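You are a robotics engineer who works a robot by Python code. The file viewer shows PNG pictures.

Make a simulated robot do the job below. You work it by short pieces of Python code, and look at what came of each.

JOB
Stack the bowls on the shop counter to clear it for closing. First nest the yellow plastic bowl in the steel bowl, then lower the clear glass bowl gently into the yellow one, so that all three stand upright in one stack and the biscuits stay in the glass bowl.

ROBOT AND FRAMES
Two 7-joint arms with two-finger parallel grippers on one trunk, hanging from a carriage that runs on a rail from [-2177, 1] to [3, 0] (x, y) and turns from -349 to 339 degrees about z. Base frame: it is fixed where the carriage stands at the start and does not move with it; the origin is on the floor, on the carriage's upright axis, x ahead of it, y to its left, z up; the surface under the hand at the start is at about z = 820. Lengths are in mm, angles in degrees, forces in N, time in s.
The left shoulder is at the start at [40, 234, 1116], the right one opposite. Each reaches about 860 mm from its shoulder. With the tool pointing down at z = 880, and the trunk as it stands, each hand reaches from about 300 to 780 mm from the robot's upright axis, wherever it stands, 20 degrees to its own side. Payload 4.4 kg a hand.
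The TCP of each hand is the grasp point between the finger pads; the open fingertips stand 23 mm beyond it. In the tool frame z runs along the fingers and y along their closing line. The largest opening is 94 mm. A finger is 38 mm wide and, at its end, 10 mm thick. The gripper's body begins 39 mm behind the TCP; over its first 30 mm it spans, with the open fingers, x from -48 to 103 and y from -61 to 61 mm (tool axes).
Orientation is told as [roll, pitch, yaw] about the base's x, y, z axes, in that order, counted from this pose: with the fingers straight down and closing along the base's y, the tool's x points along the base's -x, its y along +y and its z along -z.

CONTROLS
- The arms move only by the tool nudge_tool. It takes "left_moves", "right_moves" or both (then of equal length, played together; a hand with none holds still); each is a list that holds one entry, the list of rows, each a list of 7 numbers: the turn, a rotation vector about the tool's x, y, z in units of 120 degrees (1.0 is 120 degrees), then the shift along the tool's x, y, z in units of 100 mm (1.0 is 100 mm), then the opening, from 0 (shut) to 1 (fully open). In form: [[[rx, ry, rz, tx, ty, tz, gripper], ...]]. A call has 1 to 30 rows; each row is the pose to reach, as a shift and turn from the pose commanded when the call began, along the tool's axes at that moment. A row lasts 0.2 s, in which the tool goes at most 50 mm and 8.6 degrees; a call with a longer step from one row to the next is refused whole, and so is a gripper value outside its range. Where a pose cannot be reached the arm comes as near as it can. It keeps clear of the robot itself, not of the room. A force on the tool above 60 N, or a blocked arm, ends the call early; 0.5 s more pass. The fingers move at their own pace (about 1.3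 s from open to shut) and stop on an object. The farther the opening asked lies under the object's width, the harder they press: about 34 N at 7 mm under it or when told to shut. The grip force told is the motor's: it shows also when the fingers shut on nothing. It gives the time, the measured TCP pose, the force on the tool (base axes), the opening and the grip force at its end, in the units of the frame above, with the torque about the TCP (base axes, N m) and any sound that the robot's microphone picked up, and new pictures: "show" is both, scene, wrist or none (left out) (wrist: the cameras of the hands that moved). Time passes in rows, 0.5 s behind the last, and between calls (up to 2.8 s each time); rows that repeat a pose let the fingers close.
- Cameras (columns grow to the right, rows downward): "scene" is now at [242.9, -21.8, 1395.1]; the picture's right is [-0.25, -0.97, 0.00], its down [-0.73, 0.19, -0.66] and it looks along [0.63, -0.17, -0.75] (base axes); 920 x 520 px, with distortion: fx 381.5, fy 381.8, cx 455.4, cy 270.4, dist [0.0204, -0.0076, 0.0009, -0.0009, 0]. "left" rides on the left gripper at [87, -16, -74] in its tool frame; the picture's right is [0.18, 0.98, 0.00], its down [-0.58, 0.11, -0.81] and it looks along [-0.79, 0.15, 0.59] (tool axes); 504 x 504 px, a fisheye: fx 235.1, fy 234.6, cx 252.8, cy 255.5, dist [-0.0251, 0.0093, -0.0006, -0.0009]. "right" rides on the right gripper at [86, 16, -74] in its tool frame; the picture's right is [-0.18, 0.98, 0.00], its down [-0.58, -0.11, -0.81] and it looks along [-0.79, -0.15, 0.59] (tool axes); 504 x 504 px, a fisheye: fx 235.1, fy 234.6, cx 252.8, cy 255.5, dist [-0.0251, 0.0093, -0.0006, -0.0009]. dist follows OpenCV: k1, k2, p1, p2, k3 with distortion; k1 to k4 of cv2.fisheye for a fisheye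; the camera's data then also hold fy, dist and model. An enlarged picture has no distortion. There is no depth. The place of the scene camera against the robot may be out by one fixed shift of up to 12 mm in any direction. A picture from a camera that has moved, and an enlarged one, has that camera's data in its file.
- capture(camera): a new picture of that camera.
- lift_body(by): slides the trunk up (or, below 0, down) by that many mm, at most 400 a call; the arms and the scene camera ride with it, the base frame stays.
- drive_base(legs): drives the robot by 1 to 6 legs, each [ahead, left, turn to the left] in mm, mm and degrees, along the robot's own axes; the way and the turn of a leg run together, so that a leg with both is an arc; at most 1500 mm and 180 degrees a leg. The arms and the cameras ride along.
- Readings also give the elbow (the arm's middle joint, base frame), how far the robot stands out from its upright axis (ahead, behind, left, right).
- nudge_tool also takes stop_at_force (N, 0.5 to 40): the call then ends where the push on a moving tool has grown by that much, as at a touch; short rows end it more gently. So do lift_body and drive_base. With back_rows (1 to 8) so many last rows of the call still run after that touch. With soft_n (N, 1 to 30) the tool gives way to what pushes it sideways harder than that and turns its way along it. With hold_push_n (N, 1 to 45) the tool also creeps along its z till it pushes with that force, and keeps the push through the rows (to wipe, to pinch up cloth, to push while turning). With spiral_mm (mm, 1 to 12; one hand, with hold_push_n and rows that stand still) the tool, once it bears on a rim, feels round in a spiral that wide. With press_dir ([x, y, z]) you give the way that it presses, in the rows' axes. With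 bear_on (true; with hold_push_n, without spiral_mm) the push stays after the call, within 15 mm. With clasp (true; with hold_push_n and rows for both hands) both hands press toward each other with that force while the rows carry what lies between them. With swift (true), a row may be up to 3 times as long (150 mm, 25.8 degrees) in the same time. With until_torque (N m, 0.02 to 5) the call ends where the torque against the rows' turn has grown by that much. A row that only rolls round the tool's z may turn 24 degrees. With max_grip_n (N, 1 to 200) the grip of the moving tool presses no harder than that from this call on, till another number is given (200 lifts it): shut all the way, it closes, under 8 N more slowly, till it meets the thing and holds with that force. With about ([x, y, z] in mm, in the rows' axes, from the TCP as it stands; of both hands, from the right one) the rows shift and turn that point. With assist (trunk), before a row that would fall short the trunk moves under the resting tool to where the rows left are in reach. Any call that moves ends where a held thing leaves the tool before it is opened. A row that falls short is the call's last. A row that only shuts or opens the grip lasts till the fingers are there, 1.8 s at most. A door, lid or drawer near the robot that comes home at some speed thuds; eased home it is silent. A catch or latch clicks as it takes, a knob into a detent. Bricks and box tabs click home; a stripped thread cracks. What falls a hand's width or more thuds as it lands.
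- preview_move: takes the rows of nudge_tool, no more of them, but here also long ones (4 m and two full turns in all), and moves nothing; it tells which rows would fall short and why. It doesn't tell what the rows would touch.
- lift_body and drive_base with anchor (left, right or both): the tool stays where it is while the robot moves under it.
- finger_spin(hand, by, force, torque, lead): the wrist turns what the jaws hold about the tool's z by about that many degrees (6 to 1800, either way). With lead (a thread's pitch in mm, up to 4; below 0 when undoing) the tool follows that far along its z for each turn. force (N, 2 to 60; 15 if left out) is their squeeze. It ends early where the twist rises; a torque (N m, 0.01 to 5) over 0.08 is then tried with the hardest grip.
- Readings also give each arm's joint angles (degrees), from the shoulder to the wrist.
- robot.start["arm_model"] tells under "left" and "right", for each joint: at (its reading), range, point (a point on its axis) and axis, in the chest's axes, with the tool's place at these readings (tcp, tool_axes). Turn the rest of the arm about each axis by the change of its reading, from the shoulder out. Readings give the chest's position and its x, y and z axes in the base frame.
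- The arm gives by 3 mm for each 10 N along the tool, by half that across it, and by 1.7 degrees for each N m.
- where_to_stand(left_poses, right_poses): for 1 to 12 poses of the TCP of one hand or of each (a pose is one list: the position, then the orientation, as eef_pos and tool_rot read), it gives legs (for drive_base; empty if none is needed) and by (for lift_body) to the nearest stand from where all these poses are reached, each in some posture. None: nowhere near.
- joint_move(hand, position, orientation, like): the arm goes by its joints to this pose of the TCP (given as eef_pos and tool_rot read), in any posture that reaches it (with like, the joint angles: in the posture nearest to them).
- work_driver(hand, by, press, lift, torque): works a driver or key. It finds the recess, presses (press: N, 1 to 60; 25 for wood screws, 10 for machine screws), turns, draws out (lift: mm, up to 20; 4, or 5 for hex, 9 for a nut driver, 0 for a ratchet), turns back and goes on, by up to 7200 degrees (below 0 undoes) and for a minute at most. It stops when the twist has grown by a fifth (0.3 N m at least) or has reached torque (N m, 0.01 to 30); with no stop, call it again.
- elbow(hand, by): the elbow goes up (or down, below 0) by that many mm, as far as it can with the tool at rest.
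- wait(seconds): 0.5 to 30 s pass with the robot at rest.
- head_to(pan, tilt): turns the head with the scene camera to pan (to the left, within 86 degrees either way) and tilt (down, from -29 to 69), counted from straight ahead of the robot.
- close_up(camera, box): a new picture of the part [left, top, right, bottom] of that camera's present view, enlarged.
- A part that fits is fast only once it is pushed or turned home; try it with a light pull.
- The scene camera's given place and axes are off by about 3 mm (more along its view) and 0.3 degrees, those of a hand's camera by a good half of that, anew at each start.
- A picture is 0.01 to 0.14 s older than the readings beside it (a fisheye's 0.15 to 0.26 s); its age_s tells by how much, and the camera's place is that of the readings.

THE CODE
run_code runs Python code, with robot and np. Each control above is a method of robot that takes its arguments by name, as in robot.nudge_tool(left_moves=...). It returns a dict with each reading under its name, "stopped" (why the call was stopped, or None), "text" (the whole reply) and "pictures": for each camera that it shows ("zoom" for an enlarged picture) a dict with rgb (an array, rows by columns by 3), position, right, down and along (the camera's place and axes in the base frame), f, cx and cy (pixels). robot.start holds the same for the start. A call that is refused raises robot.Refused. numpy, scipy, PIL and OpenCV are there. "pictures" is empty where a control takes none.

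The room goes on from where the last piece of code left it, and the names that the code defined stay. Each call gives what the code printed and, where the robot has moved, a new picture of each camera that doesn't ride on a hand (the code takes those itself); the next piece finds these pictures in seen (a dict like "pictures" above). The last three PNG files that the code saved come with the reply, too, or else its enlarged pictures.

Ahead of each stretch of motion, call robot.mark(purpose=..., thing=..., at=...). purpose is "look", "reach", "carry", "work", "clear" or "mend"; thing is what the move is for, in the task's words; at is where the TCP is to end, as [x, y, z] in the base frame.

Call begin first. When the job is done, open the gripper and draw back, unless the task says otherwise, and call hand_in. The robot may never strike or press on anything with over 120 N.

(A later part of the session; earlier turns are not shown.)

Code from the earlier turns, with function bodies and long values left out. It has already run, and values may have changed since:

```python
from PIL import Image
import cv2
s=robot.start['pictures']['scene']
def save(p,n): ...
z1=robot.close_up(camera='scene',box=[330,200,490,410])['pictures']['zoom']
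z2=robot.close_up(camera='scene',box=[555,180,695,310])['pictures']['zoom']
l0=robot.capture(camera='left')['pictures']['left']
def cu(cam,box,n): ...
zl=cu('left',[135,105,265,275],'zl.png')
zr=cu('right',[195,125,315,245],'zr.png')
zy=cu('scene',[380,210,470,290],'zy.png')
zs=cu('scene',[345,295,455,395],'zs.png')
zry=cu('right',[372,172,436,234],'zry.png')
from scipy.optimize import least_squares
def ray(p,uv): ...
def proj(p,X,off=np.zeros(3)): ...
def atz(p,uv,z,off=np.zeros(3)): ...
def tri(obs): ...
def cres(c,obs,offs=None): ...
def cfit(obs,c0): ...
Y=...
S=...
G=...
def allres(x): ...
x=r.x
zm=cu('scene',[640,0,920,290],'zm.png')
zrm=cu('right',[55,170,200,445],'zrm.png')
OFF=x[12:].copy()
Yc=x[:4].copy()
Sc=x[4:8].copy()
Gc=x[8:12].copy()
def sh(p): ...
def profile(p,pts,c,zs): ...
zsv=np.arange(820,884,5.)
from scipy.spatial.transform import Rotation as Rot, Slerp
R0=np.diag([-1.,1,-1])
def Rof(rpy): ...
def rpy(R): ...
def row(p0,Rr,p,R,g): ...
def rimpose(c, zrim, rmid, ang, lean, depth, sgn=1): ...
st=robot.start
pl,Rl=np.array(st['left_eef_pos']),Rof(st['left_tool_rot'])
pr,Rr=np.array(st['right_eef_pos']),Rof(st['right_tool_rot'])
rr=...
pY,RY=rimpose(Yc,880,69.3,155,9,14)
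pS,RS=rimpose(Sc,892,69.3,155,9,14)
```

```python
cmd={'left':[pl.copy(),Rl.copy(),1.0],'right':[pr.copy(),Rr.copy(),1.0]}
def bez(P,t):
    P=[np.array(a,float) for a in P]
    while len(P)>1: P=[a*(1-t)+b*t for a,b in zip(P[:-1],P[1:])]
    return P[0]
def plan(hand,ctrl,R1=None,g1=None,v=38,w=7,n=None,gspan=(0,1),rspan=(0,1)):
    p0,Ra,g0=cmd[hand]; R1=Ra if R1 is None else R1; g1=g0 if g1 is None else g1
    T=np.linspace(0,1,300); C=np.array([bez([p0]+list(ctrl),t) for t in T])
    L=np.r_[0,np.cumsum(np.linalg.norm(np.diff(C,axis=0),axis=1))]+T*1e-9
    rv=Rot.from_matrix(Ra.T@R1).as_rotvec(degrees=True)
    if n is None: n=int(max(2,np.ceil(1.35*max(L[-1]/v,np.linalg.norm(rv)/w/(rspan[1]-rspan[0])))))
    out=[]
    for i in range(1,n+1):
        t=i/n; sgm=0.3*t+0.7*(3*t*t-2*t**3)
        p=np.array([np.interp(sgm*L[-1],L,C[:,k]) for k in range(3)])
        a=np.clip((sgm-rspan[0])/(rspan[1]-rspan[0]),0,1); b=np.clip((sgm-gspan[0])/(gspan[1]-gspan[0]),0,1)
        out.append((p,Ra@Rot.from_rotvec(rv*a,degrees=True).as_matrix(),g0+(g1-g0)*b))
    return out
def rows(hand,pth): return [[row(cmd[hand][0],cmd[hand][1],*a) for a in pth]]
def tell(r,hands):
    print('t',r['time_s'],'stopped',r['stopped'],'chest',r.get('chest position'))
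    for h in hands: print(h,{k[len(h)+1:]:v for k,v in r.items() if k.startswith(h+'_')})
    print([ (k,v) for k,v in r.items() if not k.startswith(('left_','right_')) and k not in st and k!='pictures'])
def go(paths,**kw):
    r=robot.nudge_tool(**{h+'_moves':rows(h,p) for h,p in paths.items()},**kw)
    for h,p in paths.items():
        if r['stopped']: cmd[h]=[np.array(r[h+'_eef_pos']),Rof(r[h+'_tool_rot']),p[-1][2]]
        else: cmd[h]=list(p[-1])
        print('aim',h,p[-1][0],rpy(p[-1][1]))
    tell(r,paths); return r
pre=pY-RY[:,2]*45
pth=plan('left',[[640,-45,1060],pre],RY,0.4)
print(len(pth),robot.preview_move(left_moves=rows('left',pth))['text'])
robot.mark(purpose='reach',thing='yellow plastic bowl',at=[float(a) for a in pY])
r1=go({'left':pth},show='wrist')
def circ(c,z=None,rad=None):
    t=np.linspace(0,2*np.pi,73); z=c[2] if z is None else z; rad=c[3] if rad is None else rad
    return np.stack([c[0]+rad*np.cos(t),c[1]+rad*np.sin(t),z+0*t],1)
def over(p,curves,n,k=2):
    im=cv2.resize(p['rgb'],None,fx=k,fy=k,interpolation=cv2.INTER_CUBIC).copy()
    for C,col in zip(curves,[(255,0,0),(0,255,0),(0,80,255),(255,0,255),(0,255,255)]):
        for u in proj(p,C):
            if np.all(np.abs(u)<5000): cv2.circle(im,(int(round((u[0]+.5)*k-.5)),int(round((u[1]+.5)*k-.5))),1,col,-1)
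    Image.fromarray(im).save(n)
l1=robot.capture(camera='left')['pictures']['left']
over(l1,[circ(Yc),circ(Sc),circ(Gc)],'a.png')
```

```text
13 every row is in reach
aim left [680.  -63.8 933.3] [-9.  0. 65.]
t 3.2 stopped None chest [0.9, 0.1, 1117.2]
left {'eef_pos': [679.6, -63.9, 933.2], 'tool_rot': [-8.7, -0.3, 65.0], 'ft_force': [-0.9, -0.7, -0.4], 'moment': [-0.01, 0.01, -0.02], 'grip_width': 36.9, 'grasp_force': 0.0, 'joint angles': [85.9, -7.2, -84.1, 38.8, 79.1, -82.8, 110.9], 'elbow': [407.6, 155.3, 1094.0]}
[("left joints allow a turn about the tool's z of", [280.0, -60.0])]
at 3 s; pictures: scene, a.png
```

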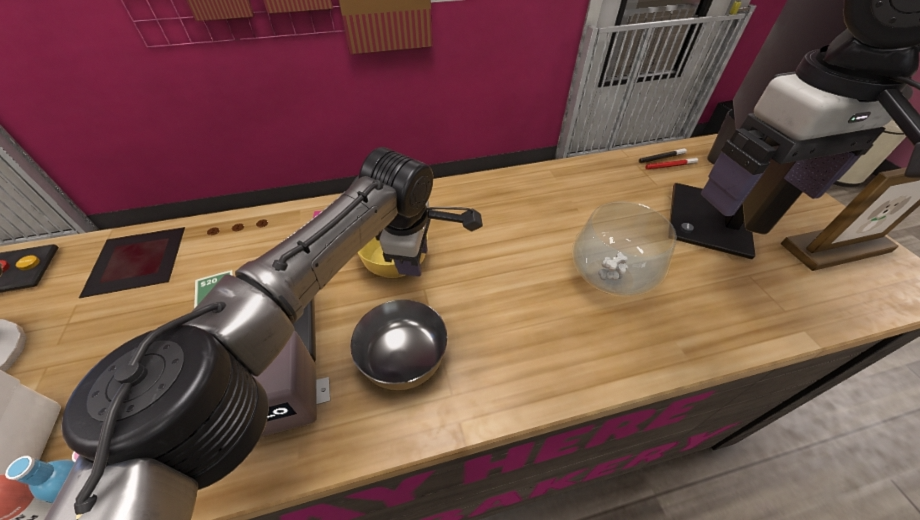

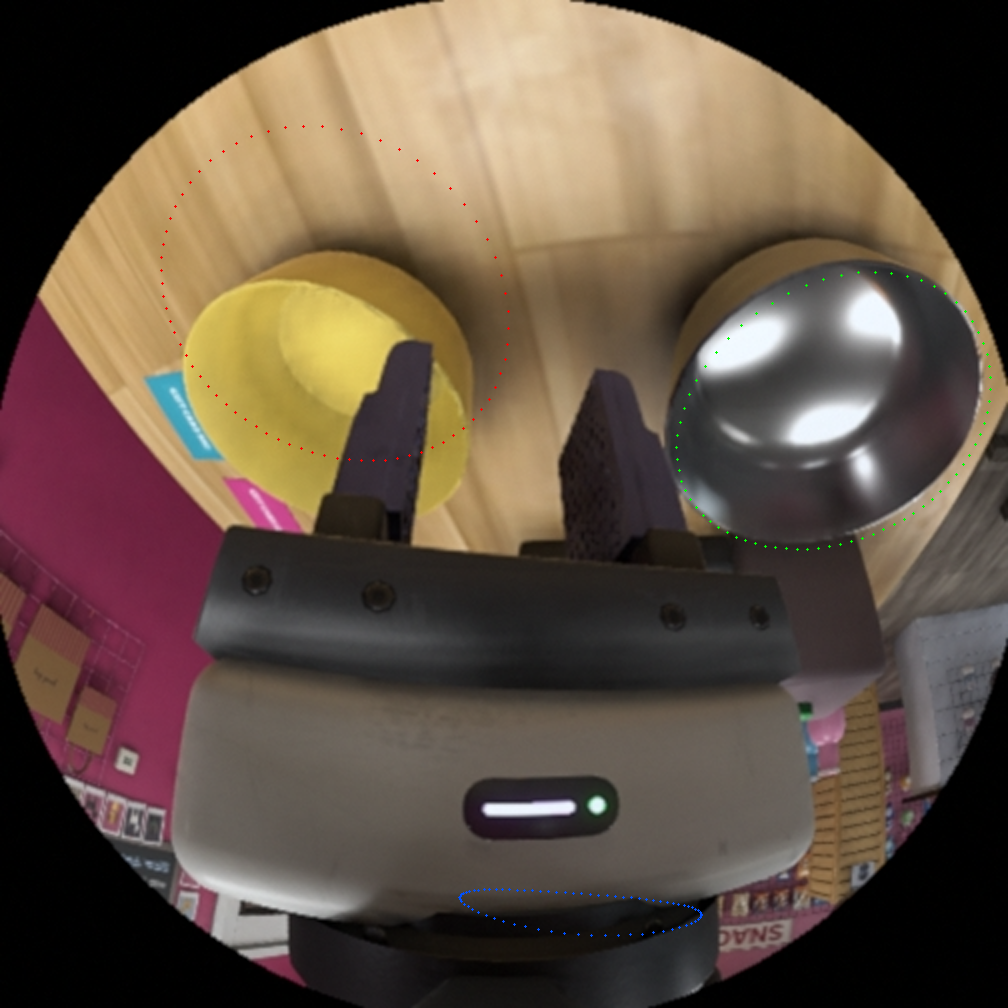

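```python
print(r1['text'])
print({k:v for k,v in l1.items() if k!='rgb'})
a1=cu('left',[80,115,245,270],'a1.png')
a2=cu('scene',[340,200,490,400],'a2.png')
a3=cu('right',[372,160,470,240],'a3.png')
```

```text
time_s: 3.2
left_eef_pos: [679.6, -63.9, 933.2]
left_tool_rot: [-8.7, -0.3, 65.0]
left_ft_force: [-0.9, -0.7, -0.4]
left_moment: [-0.01, 0.01, -0.02]
left_grip_width: 36.9
left_grasp_force: 0.0
left_joint angles: [85.9, -7.2, -84.1, 38.8, 79.1, -82.8, 110.9]
left_elbow: [407.6, 155.3, 1094.0]
right_eef_pos: [466.1, -410.9, 1164.8]
right_tool_rot: [-0.1, 0.0, 0.0]
right_ft_force: [-0.8, 0.1, 0.4]
right_moment: [0.0, -0.01, -0.01]
right_grip_width: 93.7
right_grasp_force: 0.0
right_joint angles: [109.3, 64.9, -80.6, 98.2, 102.9, -115.2, 36.7]
right_elbow: [213.8, -560.7, 1183.7]
left joints allow a turn about the tool's z of: [280.0, -60.0]
trunk travel left (down, up): [-253.0, 517.0]
robot x, y, heading: [-0.7, -0.5, 0.2]
stands out: [728.0, 94.0, 298.0, 633.0]
chest position: [0.9, 0.1, 1117.2]
chest axes: [[1.0, 0.0, 0.0], [0.0, 1.0, 0.0001], [0.0, -0.0001, 1.0]]
head pan, tilt: [-14.7, 49.0]
{'position': array([ 646.4, -145.5, 1007.3]), 'right': array([-1. ,  0.2, -0.2]), 'down': array([0. , 0.6, 0.8]), 'along': array([ 0.3,  0.7, -0.6]), 'f': 235.1, 'cx': 252.8, 'cy': 255.5, 'fy': 234.6, 'dist': array([-0.,  0., -0., -0.]), 'model': 'fisheye', 'age_s': 0.255}
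a1.png (504, 504, 3) {'position': array([ 646.4, -145.5, 1007.3]), 'right': array([-1. ,  0.2, -0.2]), 'down': array([0. , 0.6, 0.8]), 'along': array([ 0.3,  0.7, -0.6]), 'f': 465.1, 'cx': 519.3, 'cy': 445.4, 'age_s': 0.255}
a2.png (518, 920, 3) {'position': array([ 242.9,  -21.8, 1395.1]), 'right': array([-0.3, -1. ,  0. ]), 'down': array([-0.7,  0.2, -0.7]), 'along': array([ 0.6, -0.2, -0.8]), 'f': 989.9, 'cx': 564.2, 'cy': 182.4, 'age_s': 0.098}
a3.png (504, 504, 3) {'position': array([ 378.7, -395.2, 1238.2]), 'right': array([ 0.2,  1. , -0. ]), 'down': array([ 0.6, -0.1,  0.8]), 'along': array([ 0.8, -0.1, -0.6]), 'f': 526.9, 'cx': -295.4, 'cy': 447.2, 'age_s': 0.204}
at 3 s; pictures: a1.png, a2.png, a3.png
```

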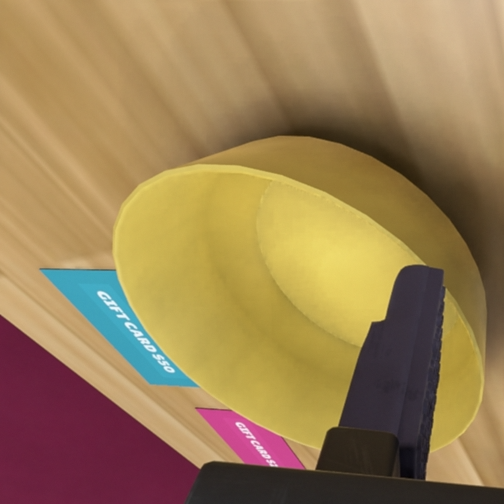

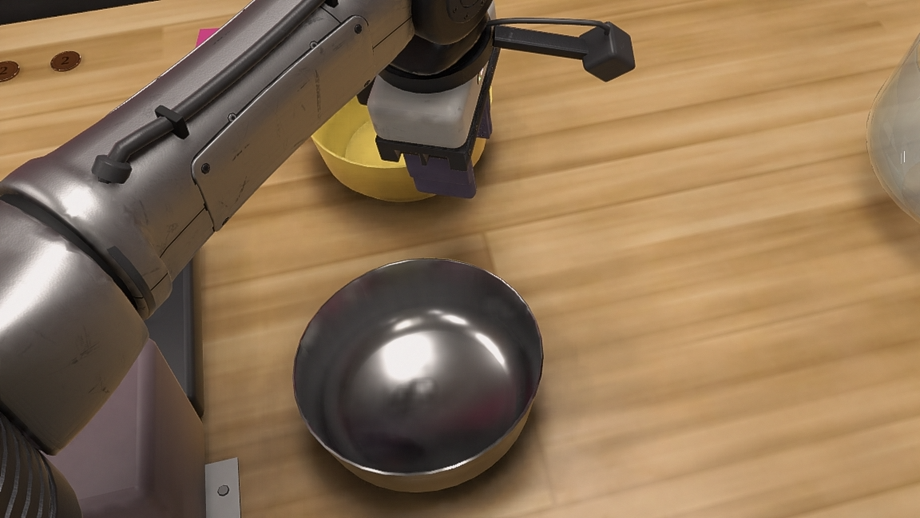

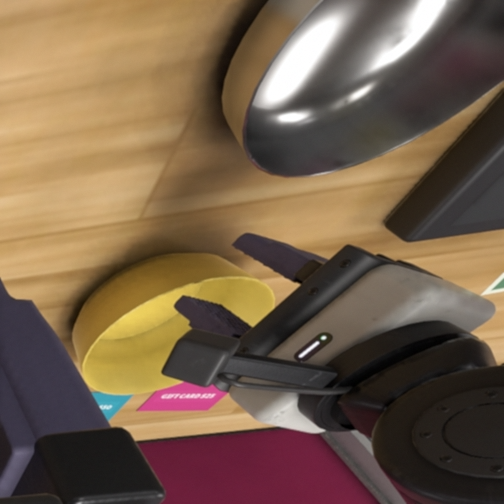

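```python
Y2=[(a1,[(112,245),(118,215),(137,185),(170,168),(215,164),(260,170),(310,186),(360,213),(405,247),(455,305),(477,345),(484,385),(478,415),(455,440),(432,451),(318,449),(270,433),(225,408),(180,370),(140,320),(118,275)]),
    (a3,[(82,372),(90,345),(120,317),(165,292),(210,279),(245,277),(268,285),(275,300),(270,315),(160,389),(125,395),(95,389)]),
    (sh(a2),[(313,137),(330,154),(365,167),(400,169),(492,100)])]
for i in range(3):
    for z in (876,880,884):
        rr=least_squares(lambda c:cres(np.r_[c[:2],z,c[2]],[Y2[i]]),[760,-40,70]); print(i,z,rr.x,rr.fun.std().round(2))
print(cfit(Y2[:2],[760,-40,880,70]),cfit(Y2,[760,-40,880,70]))
S1=(l1,(np.array([(666,420),(680,365),(720,318),(780,279),(850,261),(910,267),(955,297),(978,340),(982,390),(968,440),(930,490),(870,530),(800,545),(740,536),(695,507),(672,465)])+.5)/2-.5)
for z in (872,876,880):
    rr=least_squares(lambda c:cres(np.r_[c[:2],z,c[2]],[S1]),[560,-20,70]); print(z,rr.x,rr.fun.std().round(2))
print(cfit([S1,S[1],S[2]],Sc),cfit([S1,S[1]],Sc))
print('cards',atz(a1,[(40,269),(149,385),(195,408)],821))
print(atz(sh(zy),[(294,42),(47,56)],821),atz(zl,[(247,476),(319,489),(340,486)],821),atz(zry,[(252,439),(310,417)],821))
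print(tri([(a1,(40,269)),(zl,(247,476))]),tri([(a1,(149,385)),(zry,(252,439))]),tri([(a1,(195,408)),(zry,(310,417))]))
a4=cu('left',[328,115,496,278],'a4.png')
```

```text
0 876 [781.5 -46.7  72. ] 0.75
0 880 [777.4 -49.7  69.8] 0.73
0 884 [773.3 -52.7  67.6] 0.71
1 876 [782.7 -38.4  71. ] 0.56
1 880 [778.2 -42.3  70.2] 0.55
1 884 [773.8 -46.2  69.4] 0.55
2 876 [781.1 -39.4  69.7] 0.17
2 880 [776.9 -39.3  69.2] 0.17
2 884 [772.7 -39.2  68.7] 0.17
(array([771.4, -51.6, 885.6,  67.8]), np.float64(4.87)) (array([779.8, -44.5, 877.8,  71.3]), np.float64(6.59))
872 [559.8 -18.8  76.2] 1.03
876 [562.4 -22.6  73.9] 1.0
880 [565.  -26.3  71.7] 0.97
(array([559.3, -18.3, 873. ,  75.3]), np.float64(4.16)) (array([559.6, -19.3, 872.2,  75.5]), np.float64(2.61))
cards [[961.1 -80.8 821. ]
 [978.5   4.4 821. ]
 [961.8  28.9 821. ]]
[[906.1 -68.6 821. ]
 [920.7  16.1 821. ]] [[905.5 -71.1 821. ]
 [918.6  13.2 821. ]
 [907.2  37.8 821. ]] [[922.1  15.6 821. ]
 [906.5  41.2 821. ]]
(array([952.1, -79.5, 809. ]), [np.float64(15.0), np.float64(15.0)]) (array([793.9, -80.2, 922. ]), [np.float64(2.7), np.float64(2.7)]) (array([748.1, -89.5, 946.7]), [np.float64(0.5), np.float64(0.5)])
a4.png (504, 504, 3) {'position': array([ 646.4, -145.5, 1007.3]), 'right': array([-1. ,  0.2, -0.2]), 'down': array([0. , 0.6, 0.8]), 'along': array([ 0.3,  0.7, -0.6]), 'f': 218.3, 'cx': 35.7, 'cy': 468.0, 'age_s': 0.255}
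at 3 s; pictures: a4.png
```

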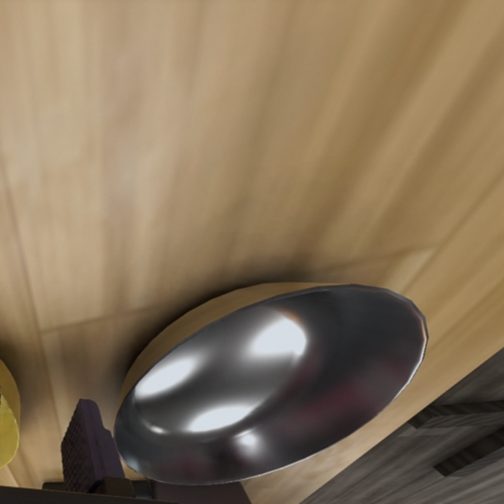

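```python
def adj(p,e):
    q=dict(p); B=np.stack([p['right'],p['down'],p['along']],1)
    q['position']=p['position']+B@e[:3]; B2=B@Rot.from_rotvec(e[3:6],degrees=True).as_matrix()
    q['right'],q['down'],q['along']=B2.T; return q
S4=(a4,[(114,432),(125,400),(160,360),(210,325),(265,299),(320,285),(375,285),(412,301),(428,335),(420,368),(390,405),(340,443),(280,472),(220,485),(170,485),(130,467)])
S5=(a2,[(293,378),(303,330),(335,290),(380,265),(430,258),(480,268),(520,296),(540,335),(542,365),(525,413),(490,450),(450,469),(410,475),(360,467),(320,442),(300,410)])
OBS=[('Y0','s',*Y[0]),('Y0','r',*Y[1]),('Y0','l',zl,[(274,434),(265,460),(240,473),(210,476),(182,472)]),
     ('S','s',*S[0]),('S','l',*S[1]),('S','r',*S[2]),('S','l',*S1),('S','l',*S4),('S','s',*S5),
     ('G','s',*G[0]),('G','r',*G[1]),
     ('Y1','l',*Y2[0]),('Y1','r',*Y2[1]),('Y1','s',a2,Y2[2][1])]
PTS=[[('s',zy,(294,42)),('l',zl,(247,476))],[('s',zy,(47,56)),('l',zl,(319,489)),('r',zry,(252,439))],[('s',z1,(312,63)),('r',zry,(310,417)),('l',zl,(340,486))],
     [('s',z1,(434,4)),('l',a1,(40,269))],[('s',z1,(343,8)),('l',a1,(149,385))],[('s',z1,(318,23)),('l',a1,(195,408)),('r',zry,(253,474))]]
def unpack(x):
    E={'s':x[0:6],'l':x[6:12],'r':x[12:18]}
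    C={'Y0':x[18:22],'S':x[22:26],'G':x[26:30],'Y1':np.r_[x[30:32],x[20:22]]}
    return E,C,x[32],x[33:].reshape(-1,2)
def bres(x):
    E,C,zt,P=unpack(x); out=[]
    for n,c,p,pts in OBS: out+=list(cres(C[n],[(adj(p,E[c]),pts)])/1.0)
    for X,obs in zip(P,PTS):
        for c,p,uv in obs: out+=list((proj(adj(p,E[c]),np.r_[X,zt])[0]-uv)/max(1.0,p['f']/700))
    out+=list(E['s'][:3]/7)+list(E['s'][3:]/.3)
    for c in 'lr': out+=list(E[c][:3]/2)+list(E[c][3:]/.2)
    out.append((zt-821)/3)
    return np.array(out)
x0=np.r_[np.zeros(18),Yc,Sc,Gc,778,-45,821,905,-70,920,15,907,40,960,-80,975,5,960,30]
B=least_squares(bres,x0); E,C,zt,P=unpack(B.x); print(E,C,zt,P,B.fun.std())
for n,c,p,pts in OBS: print(n,c,cres(C[n],[(adj(p,E[c]),pts)]))
```

```text
{'s': array([ 1.3,  6.9, -4. ,  0.2,  0.2,  0.1]), 'l': array([ 1.1,  3.8,  1.9,  0.3,  0. , -0.2]), 'r': array([ 0.1,  0.1,  2.6,  0.1, -0. ,  0.1])} {'Y0': array([753.3, -97.5, 879.4,  70.5]), 'S': array([560.3, -17.7, 874.9,  74.7]), 'G': array([ 624.8, -438.4,  952.2,   68.6]), 'Y1': array([779.2, -43.9, 879.4,  70.5])} 821.8598188626543 [[906.9 -69.5]
 [921.6  13.9]
 [906.4  39.2]
 [961.2 -77.6]
 [977.2   6.9]
 [960.   30.8]] 0.8618823748212614
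Y0 s [-0.8 -0.9 -0.8 -0.1  0.3 -0.1 -0.6 -0.1  0.   0.1 -0.1 -0.3 -0.4 -0.3 -0.3 -0.8]
Y0 r [-0.3  0.2  0.  -0.2  0.4  0.2 -0.8  0.2 -1.4  0.7  0.1  0.5  0.1]
Y0 l [1.4 0.1 0.1 0.5 0.1]
S s [-0.1 -0.4 -0.2 -0.   0.2  0.6  0.5  0.1  0.3  0.6  0.2  0.1  0.3  0.2  0.1  0.2 -0. ]
S l [ 0.7  0.   0.  -0.1 -0.1 -0.6 -1.4 -0.6 -0.1 -0.1 -0.8 -0.4 -1.1 -0.6]
S r [-0.1 -0.7 -1.8 -0.1  0.5 -0.  -0.5 -0.3  0.7  1.2  1.1 -0.7]
S l [ 0.6  2.4  1.2  0.1 -0.4  0.4  0.3 -0.6 -1.3 -0.7 -0.5  1.4  0.8 -0.  -0.8 -1.1]
S l [-0.  -0.6 -1.1 -0.9 -0.1  0.2 -0.  -0.5 -1.  -0.8 -1.3 -0.5  2.2  1.3  1.7 -0.6]
S s [-0.4  0.7  1.2  1.2  0.  -0.1  0.2  0.1  0.1  0.2  0.9  0.6  0.1 -0.1 -0.2 -0.8]
G s [-0.6  1.   1.7  0.4 -0.8 -0.9 -0.5  0.   0.2  0.7  0.1  0.8  0.6 -1.3 -1.2]
G r [-0.3  0.5 -0.   0.6 -0.5 -1.1 -0.4  0.7  0.8  0.6 -0.3 -1.2  0.   0.5 -0.1]
Y1 l [ 0.7  0.7  1.4  1.6  1.5  1.5  1.6  1.2  1.   0.3  0.8  0.7  0.7 -0.7 -1.8 -2.   0.7  1.3  0.  -0.6  0.2]
Y1 r [-1.4 -0.1 -0.9 -1.2 -1.8 -1.   0.2  0.6 -0.1  0.2  0.6 -1.2]
Y1 s [ 2.1  1.8  0.2 -0.8 -5. ]
at 3 s; pictures: none, as the robot has not moved
```

```python
Y1=C['Y1'].copy(); Y1[:2]=[778.5,-45]; Sc=C['S'].copy(); Gc=C['G'].copy()
for ang,lean in ((159,9),(159,12),(162,9)):
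    pY,RY=rimpose(Y1,879,69.5,ang,lean,15); print(pY,rpy(RY))
    for e in (0,3,6,10):
        q=pY+e*np.array([.93,-.36,0])
        pth=plan('left',[q-RY[:,2]*45,q-RY[:,2]*40,q],RY,0.4,v=15)
        print(e,len(pth),robot.preview_move(left_moves=rows('left',pth))['text'])
```

```text
[712.4 -19.6 886.9] [-9.  0. 69.]
0 8 every row is in reach
3 8 every row is in reach
6 9 every row is in reach
10 9 left hand would fall short: row 8, 9 (row 8: the arm is stretched; short by 7.0 mm and 0.0 degrees; the last pose is in reach with the trunk moved by -50.0 mm; with assist the robot looks for a place from which the rows are in reach)
[712.1 -19.5 886.8] [-12.   0.  69.]
0 8 every row is in reach
3 8 every row is in reach
6 8 every row is in reach
10 9 every row is in reach
[711.2 -23.1 886.9] [-9.  0. 72.]
0 8 every row is in reach
3 8 every row is in reach
6 8 every row is in reach
10 8 left hand would fall short: row 7, 8 (row 7: the arm is stretched; short by 7.0 mm and 1.0 degrees; the last pose is in reach with the trunk moved by -50.0 mm; with assist the robot looks for a place from which the rows are in reach)
at 3 s; pictures: scene
```

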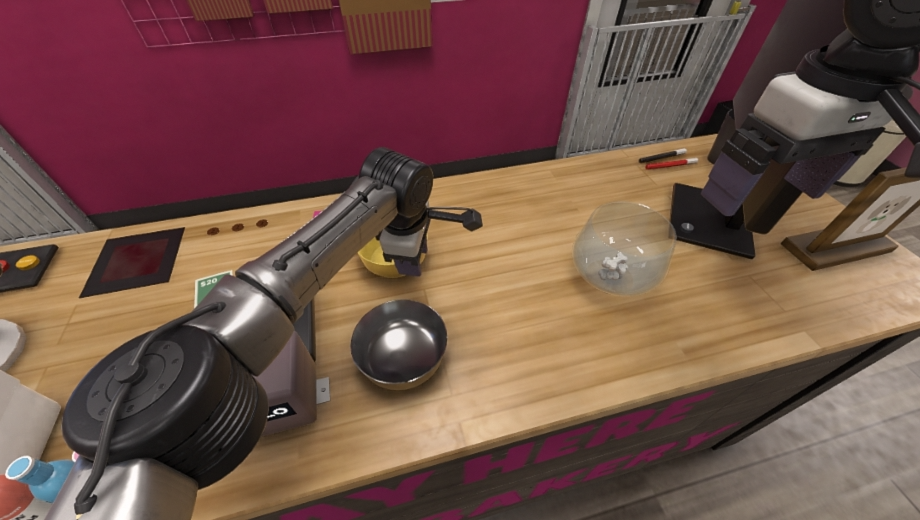

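```python
pY,RY=rimpose(Y1,879,69.5,160,9.5,15)
pth=plan('left',[pY-RY[:,2]*45,pY-RY[:,2]*40,pY],RY,0.35,v=16)
robot.mark(purpose='reach',thing='yellow plastic bowl',at=[float(a) for a in pY])
r2=go({'left':pth})
l2=robot.capture(camera='left')['pictures']['left']
over(adj(l2,E['l']),[circ(Y1),circ(Sc)],'a.png')
a3=cu('right',[385,170,450,230],'a3.png')
```

```text
aim left [712.  -20.8 886.9] [-9.5  0.  70. ]
t 5.4 stopped None chest [0.4, -0.0, 1117.0]
left {'eef_pos': [711.9, -22.8, 887.6], 'tool_rot': [-9.4, 0.0, 69.9], 'ft_force': [-1.1, 1.3, 1.6], 'moment': [-0.03, 0.02, -0.01], 'grip_width': 34.0, 'grasp_force': 0.1, 'joint angles': [83.0, -8.7, -85.8, 26.1, 79.7, -77.0, 104.9], 'elbow': [407.8, 146.5, 1076.0]}
[("left joints allow a turn about the tool's z of", [270.0, -60.0])]
a3.png (504, 504, 3) {'position': array([ 379. , -395.4, 1238.4]), 'right': array([ 0.2,  1. , -0. ]), 'down': array([ 0.6, -0.1,  0.8]), 'along': array([ 0.8, -0.1, -0.6]), 'f': 856.3, 'cx': -547.2, 'cy': 533.1, 'age_s': 0.194}
at 6 s; pictures: scene, a.png, a3.png
```

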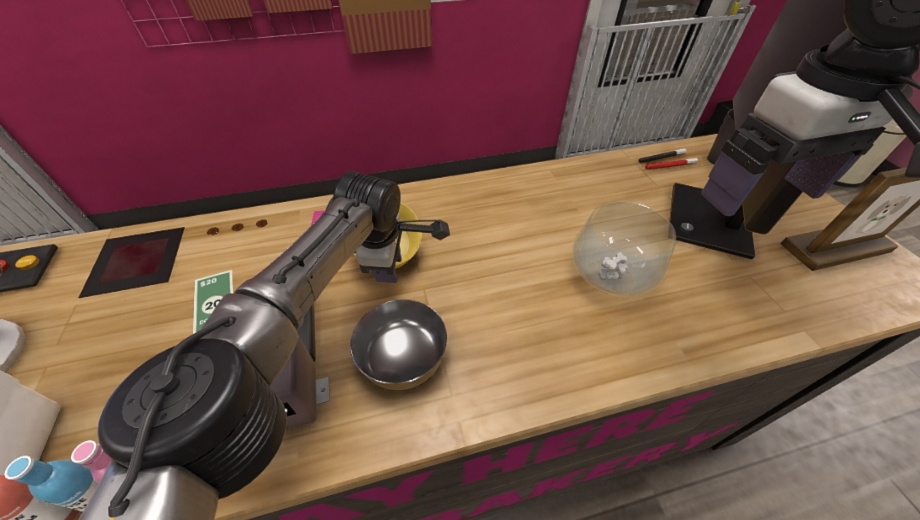

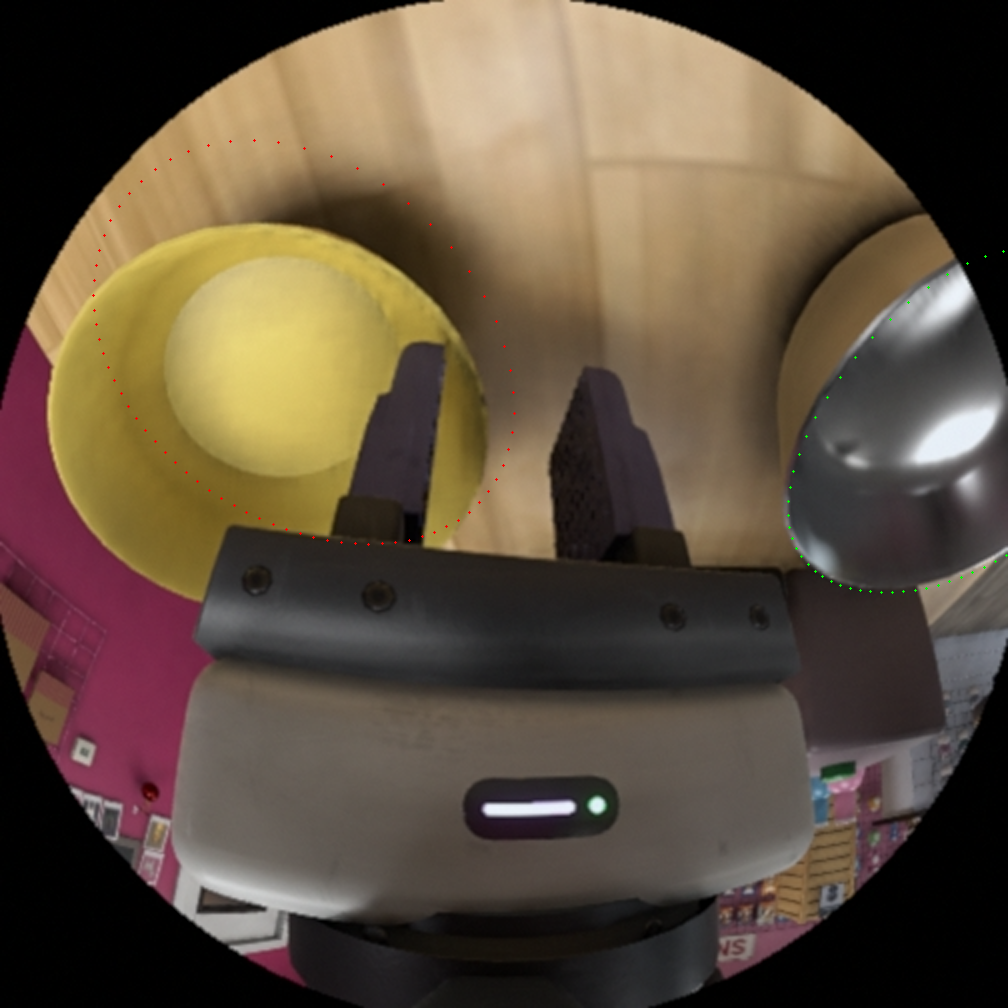

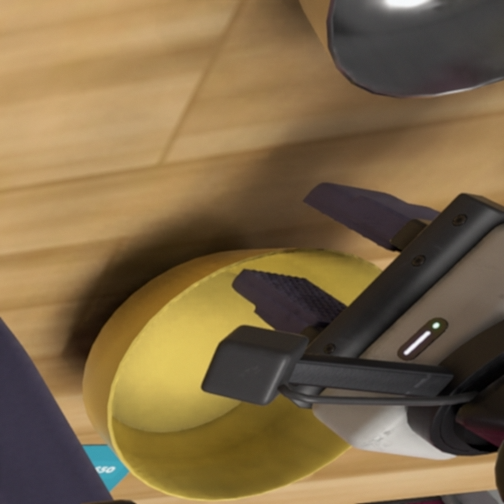

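```python
print(r2['text'])
l3=robot.capture(camera='left')['pictures']['left']
print(np.abs(l3['rgb'].astype(int)-l2['rgb']).mean())
b1=cu('scene',[340,175,460,295],'b1.png')
b2=cu('left',[170,140,330,290],'b2.png')
def c3res(x,obs,rad=70.5):
    c=x[:3]; n=np.array([x[3],x[4],1.]); n/=np.linalg.norm(n); out=[]
    for p,pts in obs:
        d=ray(p,pts); t=((c-p['position'])@n)/(d@n); P=p['position']+d*t[:,None]
        out+=list(np.linalg.norm(P-c,axis=1)-rad)
    return np.array(out)
o1=(adj(l2,E['l']),(np.array([(48,405),(60,340),(100,282),(160,244),(250,223),(330,235),(400,277),(455,338),(483,395),(487,450),(475,505),(452,545),(200,600),(140,570),(85,515),(57,460)])+.5)/2-.5)
o2=(adj(a3,E['r']),[(107,420),(118,365),(155,315),(200,282),(250,258),(300,249),(345,252),(380,268),(350,450),(290,483),(220,499),(160,490),(120,460)])
np.set_printoptions(precision=2)
for ob in ([o1],[o2],[o1,o2]):
    rr=least_squares(c3res,[779,-44,885,-.1,0],args=(ob,)); print(rr.x,rr.fun.std())
```

```text
time_s: 5.4
left_eef_pos: [711.9, -22.8, 887.6]
left_tool_rot: [-9.4, 0.0, 69.9]
left_ft_force: [-1.1, 1.3, 1.6]
left_moment: [-0.03, 0.02, -0.01]
left_grip_width: 34.0
left_grasp_force: 0.1
left_joint angles: [83.0, -8.7, -85.8, 26.1, 79.7, -77.0, 104.9]
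left_elbow: [407.8, 146.5, 1076.0]
right_eef_pos: [465.5, -411.1, 1164.5]
right_tool_rot: [-0.1, 0.0, 0.0]
right_ft_force: [-0.6, -0.3, -0.3]
right_moment: [0.03, 0.0, -0.01]
right_grip_width: 93.7
right_grasp_force: 0.1
right_joint angles: [109.3, 64.9, -80.6, 98.2, 102.9, -115.2, 36.7]
right_elbow: [213.8, -560.7, 1183.7]
left joints allow a turn about the tool's z of: [270.0, -60.0]
trunk travel left (down, up): [-253.0, 517.0]
robot x, y, heading: [-0.8, -0.5, 0.2]
stands out: [759.0, 94.0, 300.0, 633.0]
chest position: [0.4, -0.0, 1117.0]
chest axes: [[1.0, -0.0001, -0.0003], [0.0001, 1.0, 0.0], [0.0003, 0.0, 1.0]]
head pan, tilt: [-14.7, 49.0]
5.78332729696817
b1.png (518, 920, 3) {'position': array([ 243.3,  -21.9, 1395.1]), 'right': array([-0.3, -1. ,  0. ]), 'down': array([-0.7,  0.2, -0.7]), 'along': array([ 0.6, -0.2, -0.8]), 'f': 1647.0, 'cx': 698.5, 'cy': 411.3, 'age_s': 0.087}
b2.png (504, 504, 3) {'position': array([ 686.5, -105.2,  961.5]), 'right': array([-1. ,  0.2, -0.2]), 'down': array([-0. ,  0.6,  0.8]), 'along': array([ 0.2,  0.8, -0.6]), 'f': 642.9, 'cx': 261.4, 'cy': 384.8, 'age_s': 0.245}
[785.06 -28.34 894.52  -0.41  -0.07] 0.3586510724980981
[785.99 -25.54 893.13  -0.51  -0.09] 0.2936810266998917
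[785.02 -27.25 893.57  -0.45  -0.08] 1.3082537419421854
at 6 s; pictures: b1.png, b2.png
```

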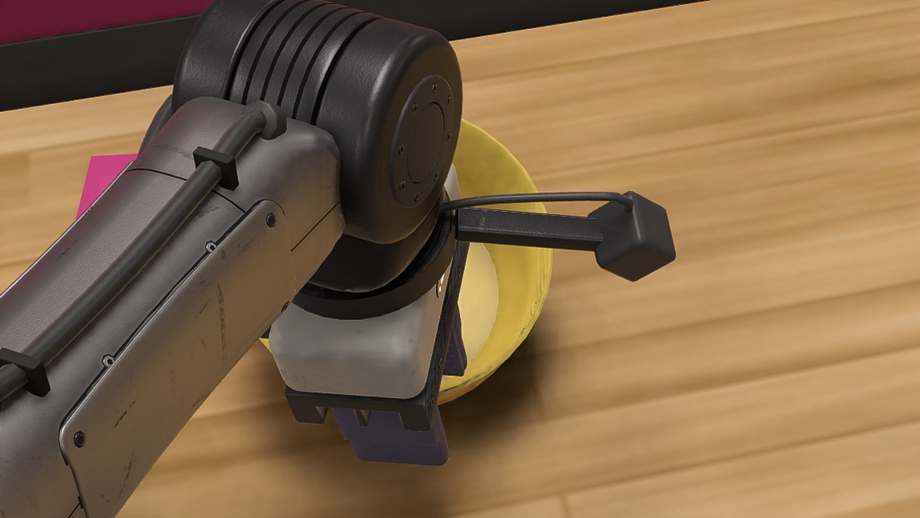

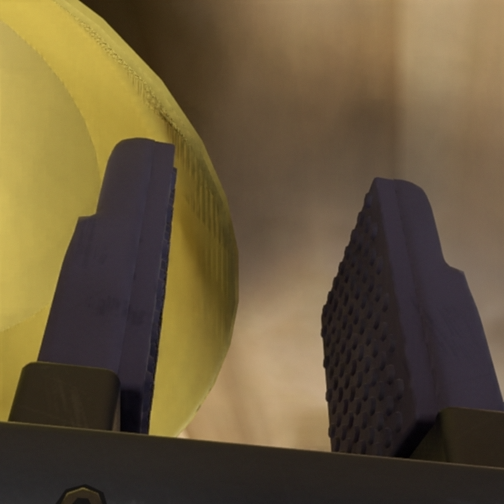

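```python
def circ3(x,rad=70.5,N=145):
    c=x[:3]; n=np.array([x[3],x[4],1.]); n/=np.linalg.norm(n); a=np.cross([0,1,0],n); a/=np.linalg.norm(a); b=np.cross(n,a)
    t=np.linspace(0,2*np.pi,N); return c+rad*(np.outer(np.cos(t),a)+np.outer(np.sin(t),b))
pm,Rm=np.array(r2['left_eef_pos']),Rof(r2['left_tool_rot'])
def fing(pm,Rm,w):
    out=[]
    for sg in (-1,1):
        out.append(np.array([pm+Rm@[xx,sg*w/2,23] for xx in np.linspace(-19,19,9)]+[pm+Rm@[xx,sg*w/2,zz] for xx in (-19,19) for zz in np.linspace(-20,23,9)]+[pm+Rm@[19,sg*(w/2+k),23] for k in (3,6,10)]))
    return out
for ob in ([o1],[(l2,o1[1])],[o2],[o1,o2]):
    xx=least_squares(c3res,[779,-44,885,-.1,0],args=(ob,)).x
    T=(circ3(xx)-pm)@Rm; m=(np.abs(T[:,0])<26)&(T[:,1]>-60); print(xx); print(T[m][::3])
over(adj(b2,E['l']),fing(pm,Rm,34)+[circ3(xx)],'a.png')
over(adj(a3,E['r']),fing(pm,Rm,34)+[circ3(xx)],'b.png')
over(adj(b1,E['s']),fing(pm,Rm,34)+[circ3(xx)],'c.png',1)
```

```text
[785.06 -28.34 894.52  -0.41  -0.07]
[[-24.28  -1.42  16.5 ]
 [-15.22  -1.75  18.18]
 [ -6.23  -3.27  19.62]
 [  2.51  -5.94  20.82]
 [ 10.87  -9.71  21.73]
 [ 18.71 -14.54  22.36]
 [ 25.88 -20.32  22.68]]
[785.79 -32.12 893.17  -0.4   -0.07]
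[[-23.96  -3.27  17.34]
 [-14.91  -3.21  19.12]
 [ -5.89  -4.34  20.69]
 [  2.94  -6.64  22.01]
 [ 11.44 -10.06  23.07]
 [ 19.46 -14.55  23.83]]
[785.99 -25.54 893.13  -0.51  -0.09]
[[-24.86  -2.17  23.4 ]
 [-15.89  -3.03  25.36]
 [ -7.04  -5.04  26.98]
 [  1.54  -8.17  28.24]
 [  9.7  -12.37  29.13]
 [ 17.31 -17.57  29.62]
 [ 24.23 -23.66  29.71]]
[785.02 -27.25 893.57  -0.45  -0.08]
[[-25.54  -1.26  19.46]
 [-16.52  -1.65  21.34]
 [ -7.57  -3.22  22.94]
 [  1.15  -5.94  24.25]
 [  9.48  -9.75  25.24]
 [ 17.3  -14.6   25.89]
 [ 24.46 -20.4   26.19]]
at 6 s; pictures: a.png, b.png, c.png
```

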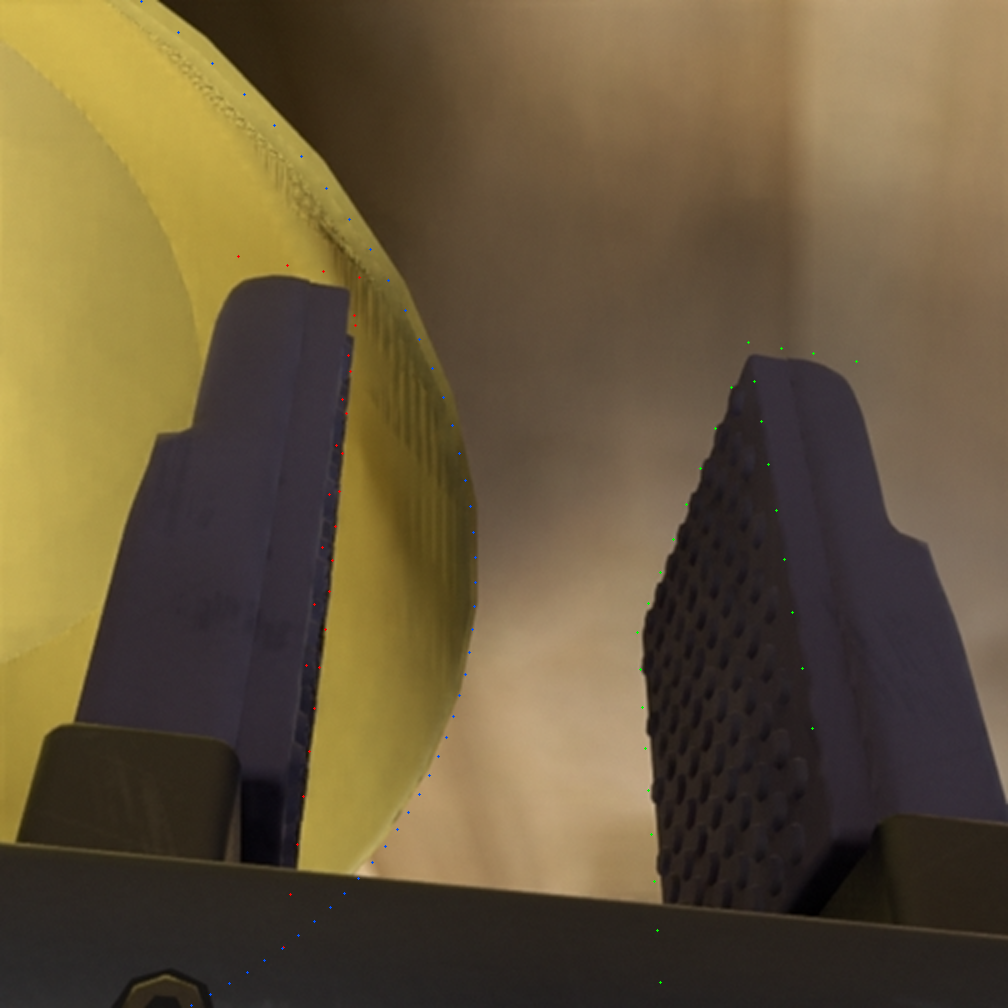

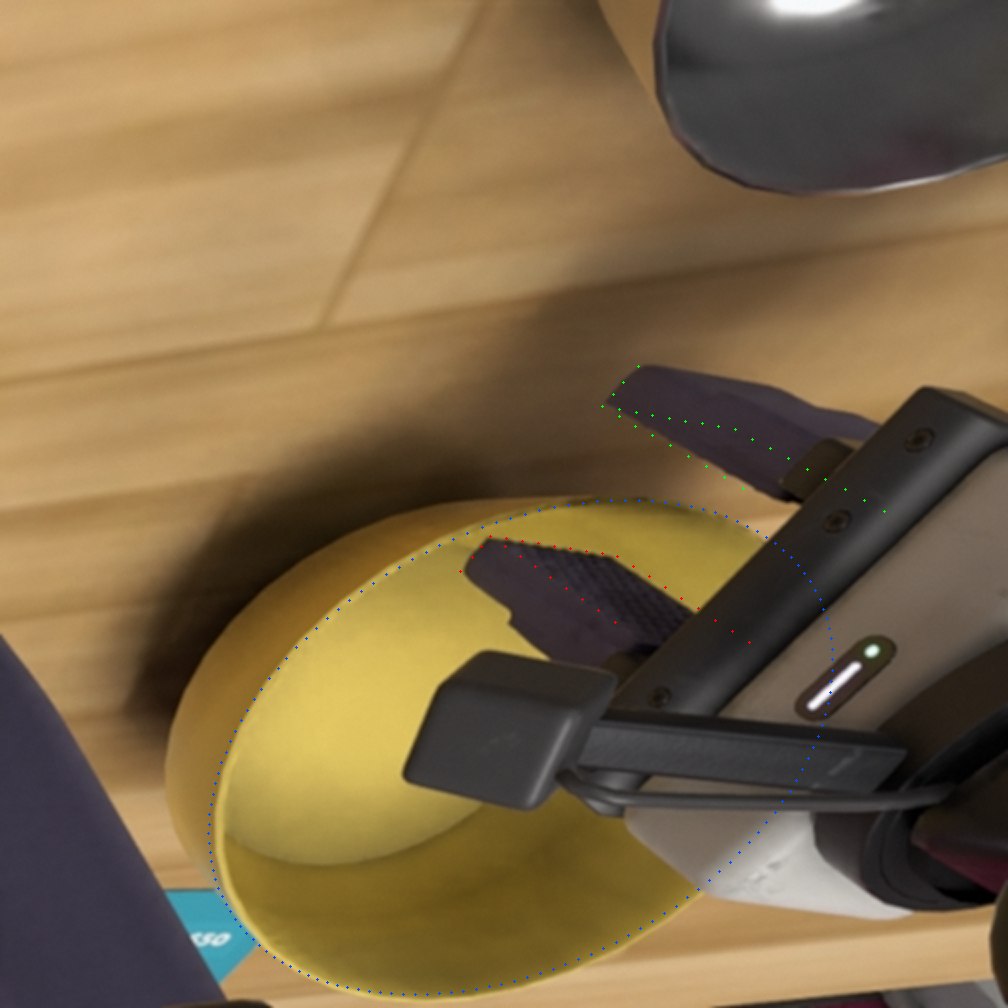

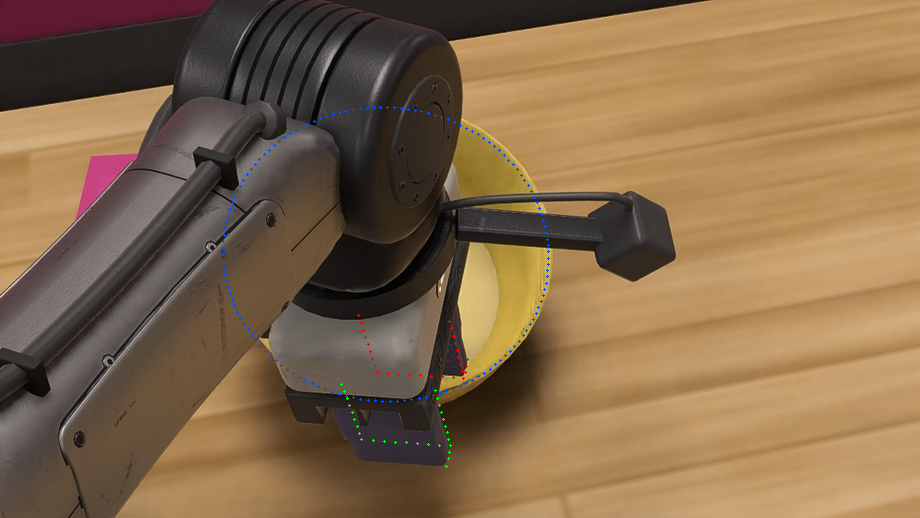

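```python
q=cmd['left'][0]+np.array([11,26,3.])
pth=plan('left',[q],None,0.76,n=7)
print(robot.preview_move(left_moves=rows('left',pth))['text'])
robot.mark(purpose='mend',thing='yellow plastic bowl',at=[float(a) for a in q])
r3=go({'left':pth})
l3=robot.capture(camera='left')['pictures']['left']
over(adj(l3,E['l']),[circ([812,-22,879,70.5]),circ(Sc)],'a.png')
a3=cu('right',[385,170,455,235],'a3.png')
```

```text
every row is in reach
aim left [722.95   5.22 889.89] [-9.5  0.  70. ]
t 7.3 stopped None chest [1.0, 0.2, 1117.1]
left {'eef_pos': [723.3, 5.0, 890.5], 'tool_rot': [-9.3, 0.2, 69.5], 'ft_force': [0.1, 0.0, 2.2], 'moment': [-0.04, -0.09, 0.02], 'grip_width': 71.4, 'grasp_force': 0.1, 'joint angles': [83.2, -7.2, -84.6, 24.2, 79.9, -77.2, 101.2], 'elbow': [404.8, 154.4, 1073.4]}
[("left joints allow a turn about the tool's z of", [270.0, -70.0])]
a3.png (504, 504, 3) {'position': array([ 378.8, -395.1, 1238.2]), 'right': array([ 0.18,  0.98, -0.  ]), 'down': array([ 0.58, -0.11,  0.81]), 'along': array([ 0.79, -0.15, -0.59]), 'f': 777.3, 'cx': -495.8, 'cy': 502.3, 'age_s': 0.201}
at 7 s; pictures: scene, a.png, a3.png
```

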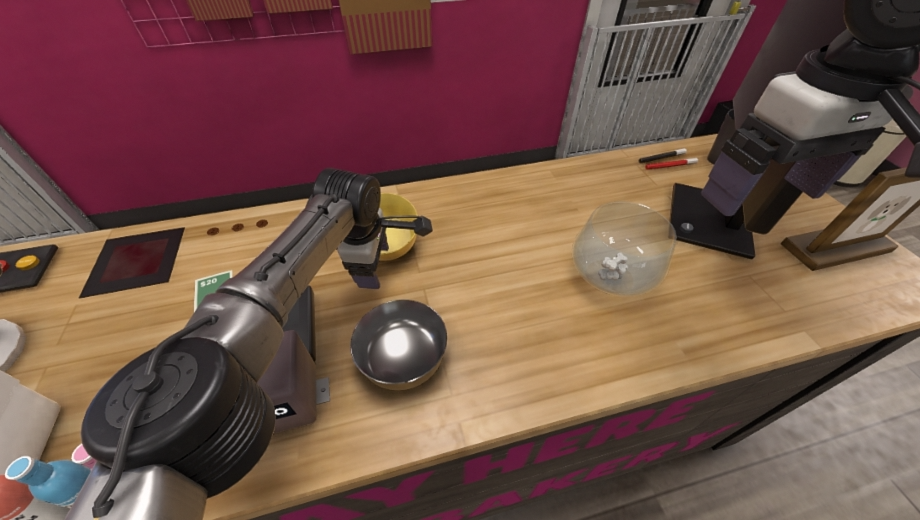

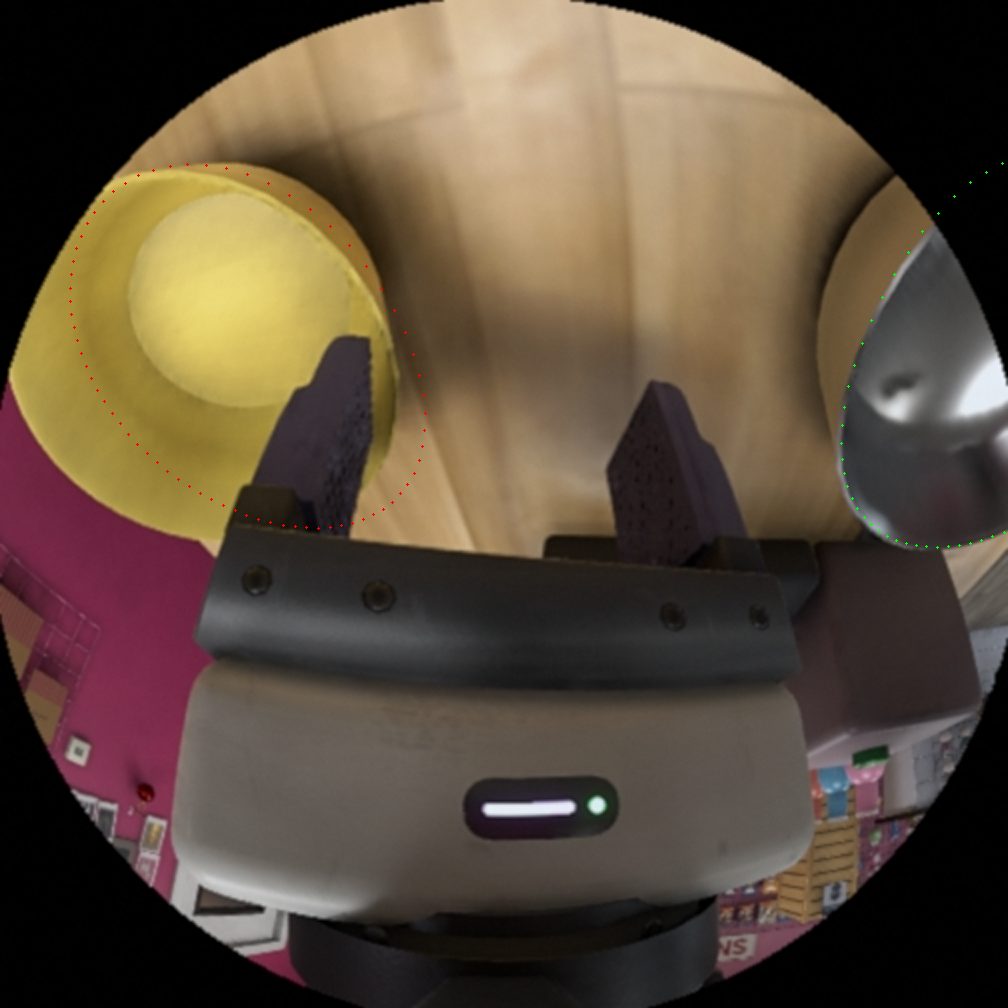

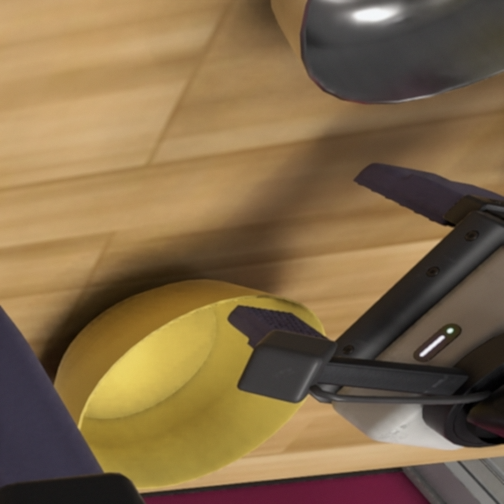

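```python
h=lambda pts:(np.array(pts)+.5)/2-.5
o1=(adj(l3,E['l']),h([(120,178),(170,169),(220,176),(280,205),(335,255),(375,315),(396,375),(394,430),(378,472),(362,490),(215,541),(160,528),(100,497),(50,452),(20,405),(10,378)]))
o2=(adj(a3,E['r']),[(78,420),(105,375),(150,334),(200,306),(245,295),(290,300),(315,316),(325,335),(303,402),(260,444),(210,473),(160,487)])
pm,Rm=np.array(r3['left_eef_pos']),Rof(r3['left_tool_rot'])
for ob in ([o1],[o2],[o1,o2]):
    rr=least_squares(c3res,[810,-24,885,-.1,0],args=(ob,)); xx=rr.x
    T=(circ3(xx)-pm)@Rm; m=(np.abs(T[:,0])<26)&(T[:,1]>-70); print(xx,rr.fun.std()); print(T[m][::3])
b1=cu('scene',[325,170,445,295],'b1.png')
b2=cu('left',[120,140,250,280],'b2.png')
```

```text
[818.3  -26.57 891.99  -0.26   0.06] 0.40208995507802614
[[-25.16 -32.07  20.53]
 [-16.22 -29.89  21.1 ]
 [ -7.07 -28.88  21.56]
 [  2.15 -29.08  21.9 ]
 [ 11.26 -30.47  22.12]
 [ 20.12 -33.04  22.21]]
[819.97 -26.63 888.56  -0.29   0.07] 0.4615633299227936
[[-25.86 -33.28  25.69]
 [-16.93 -31.09  26.33]
 [ -7.77 -30.08  26.83]
 [  1.44 -30.27  27.18]
 [ 10.55 -31.64  27.39]
 [ 19.42 -34.19  27.43]]
[819.28 -26.63 889.83  -0.29   0.06] 1.227085572826969
[[-25.63 -32.84  24.23]
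 [-16.69 -30.65  24.94]
 [ -7.55 -29.65  25.51]
 [  1.66 -29.84  25.94]
 [ 10.78 -31.23  26.21]
 [ 19.64 -33.78  26.32]]
b1.png (518, 920, 3) {'position': array([ 243. ,  -21.6, 1395. ]), 'right': array([-0.25, -0.97, -0.  ]), 'down': array([-0.73,  0.19, -0.66]), 'along': array([ 0.63, -0.17, -0.75]), 'f': 1582.1, 'cx': 750.9, 'cy': 415.6, 'age_s': 0.095}
b2.png (504, 504, 3) {'position': array([696.6, -77.6, 966.3]), 'right': array([-0.97,  0.17, -0.16]), 'down': array([-0.02,  0.63,  0.78]), 'along': array([ 0.23,  0.76, -0.61]), 'f': 680.7, 'cx': 498.9, 'cy': 423.2, 'age_s': 0.252}
at 7 s; pictures: b1.png, b2.png
```

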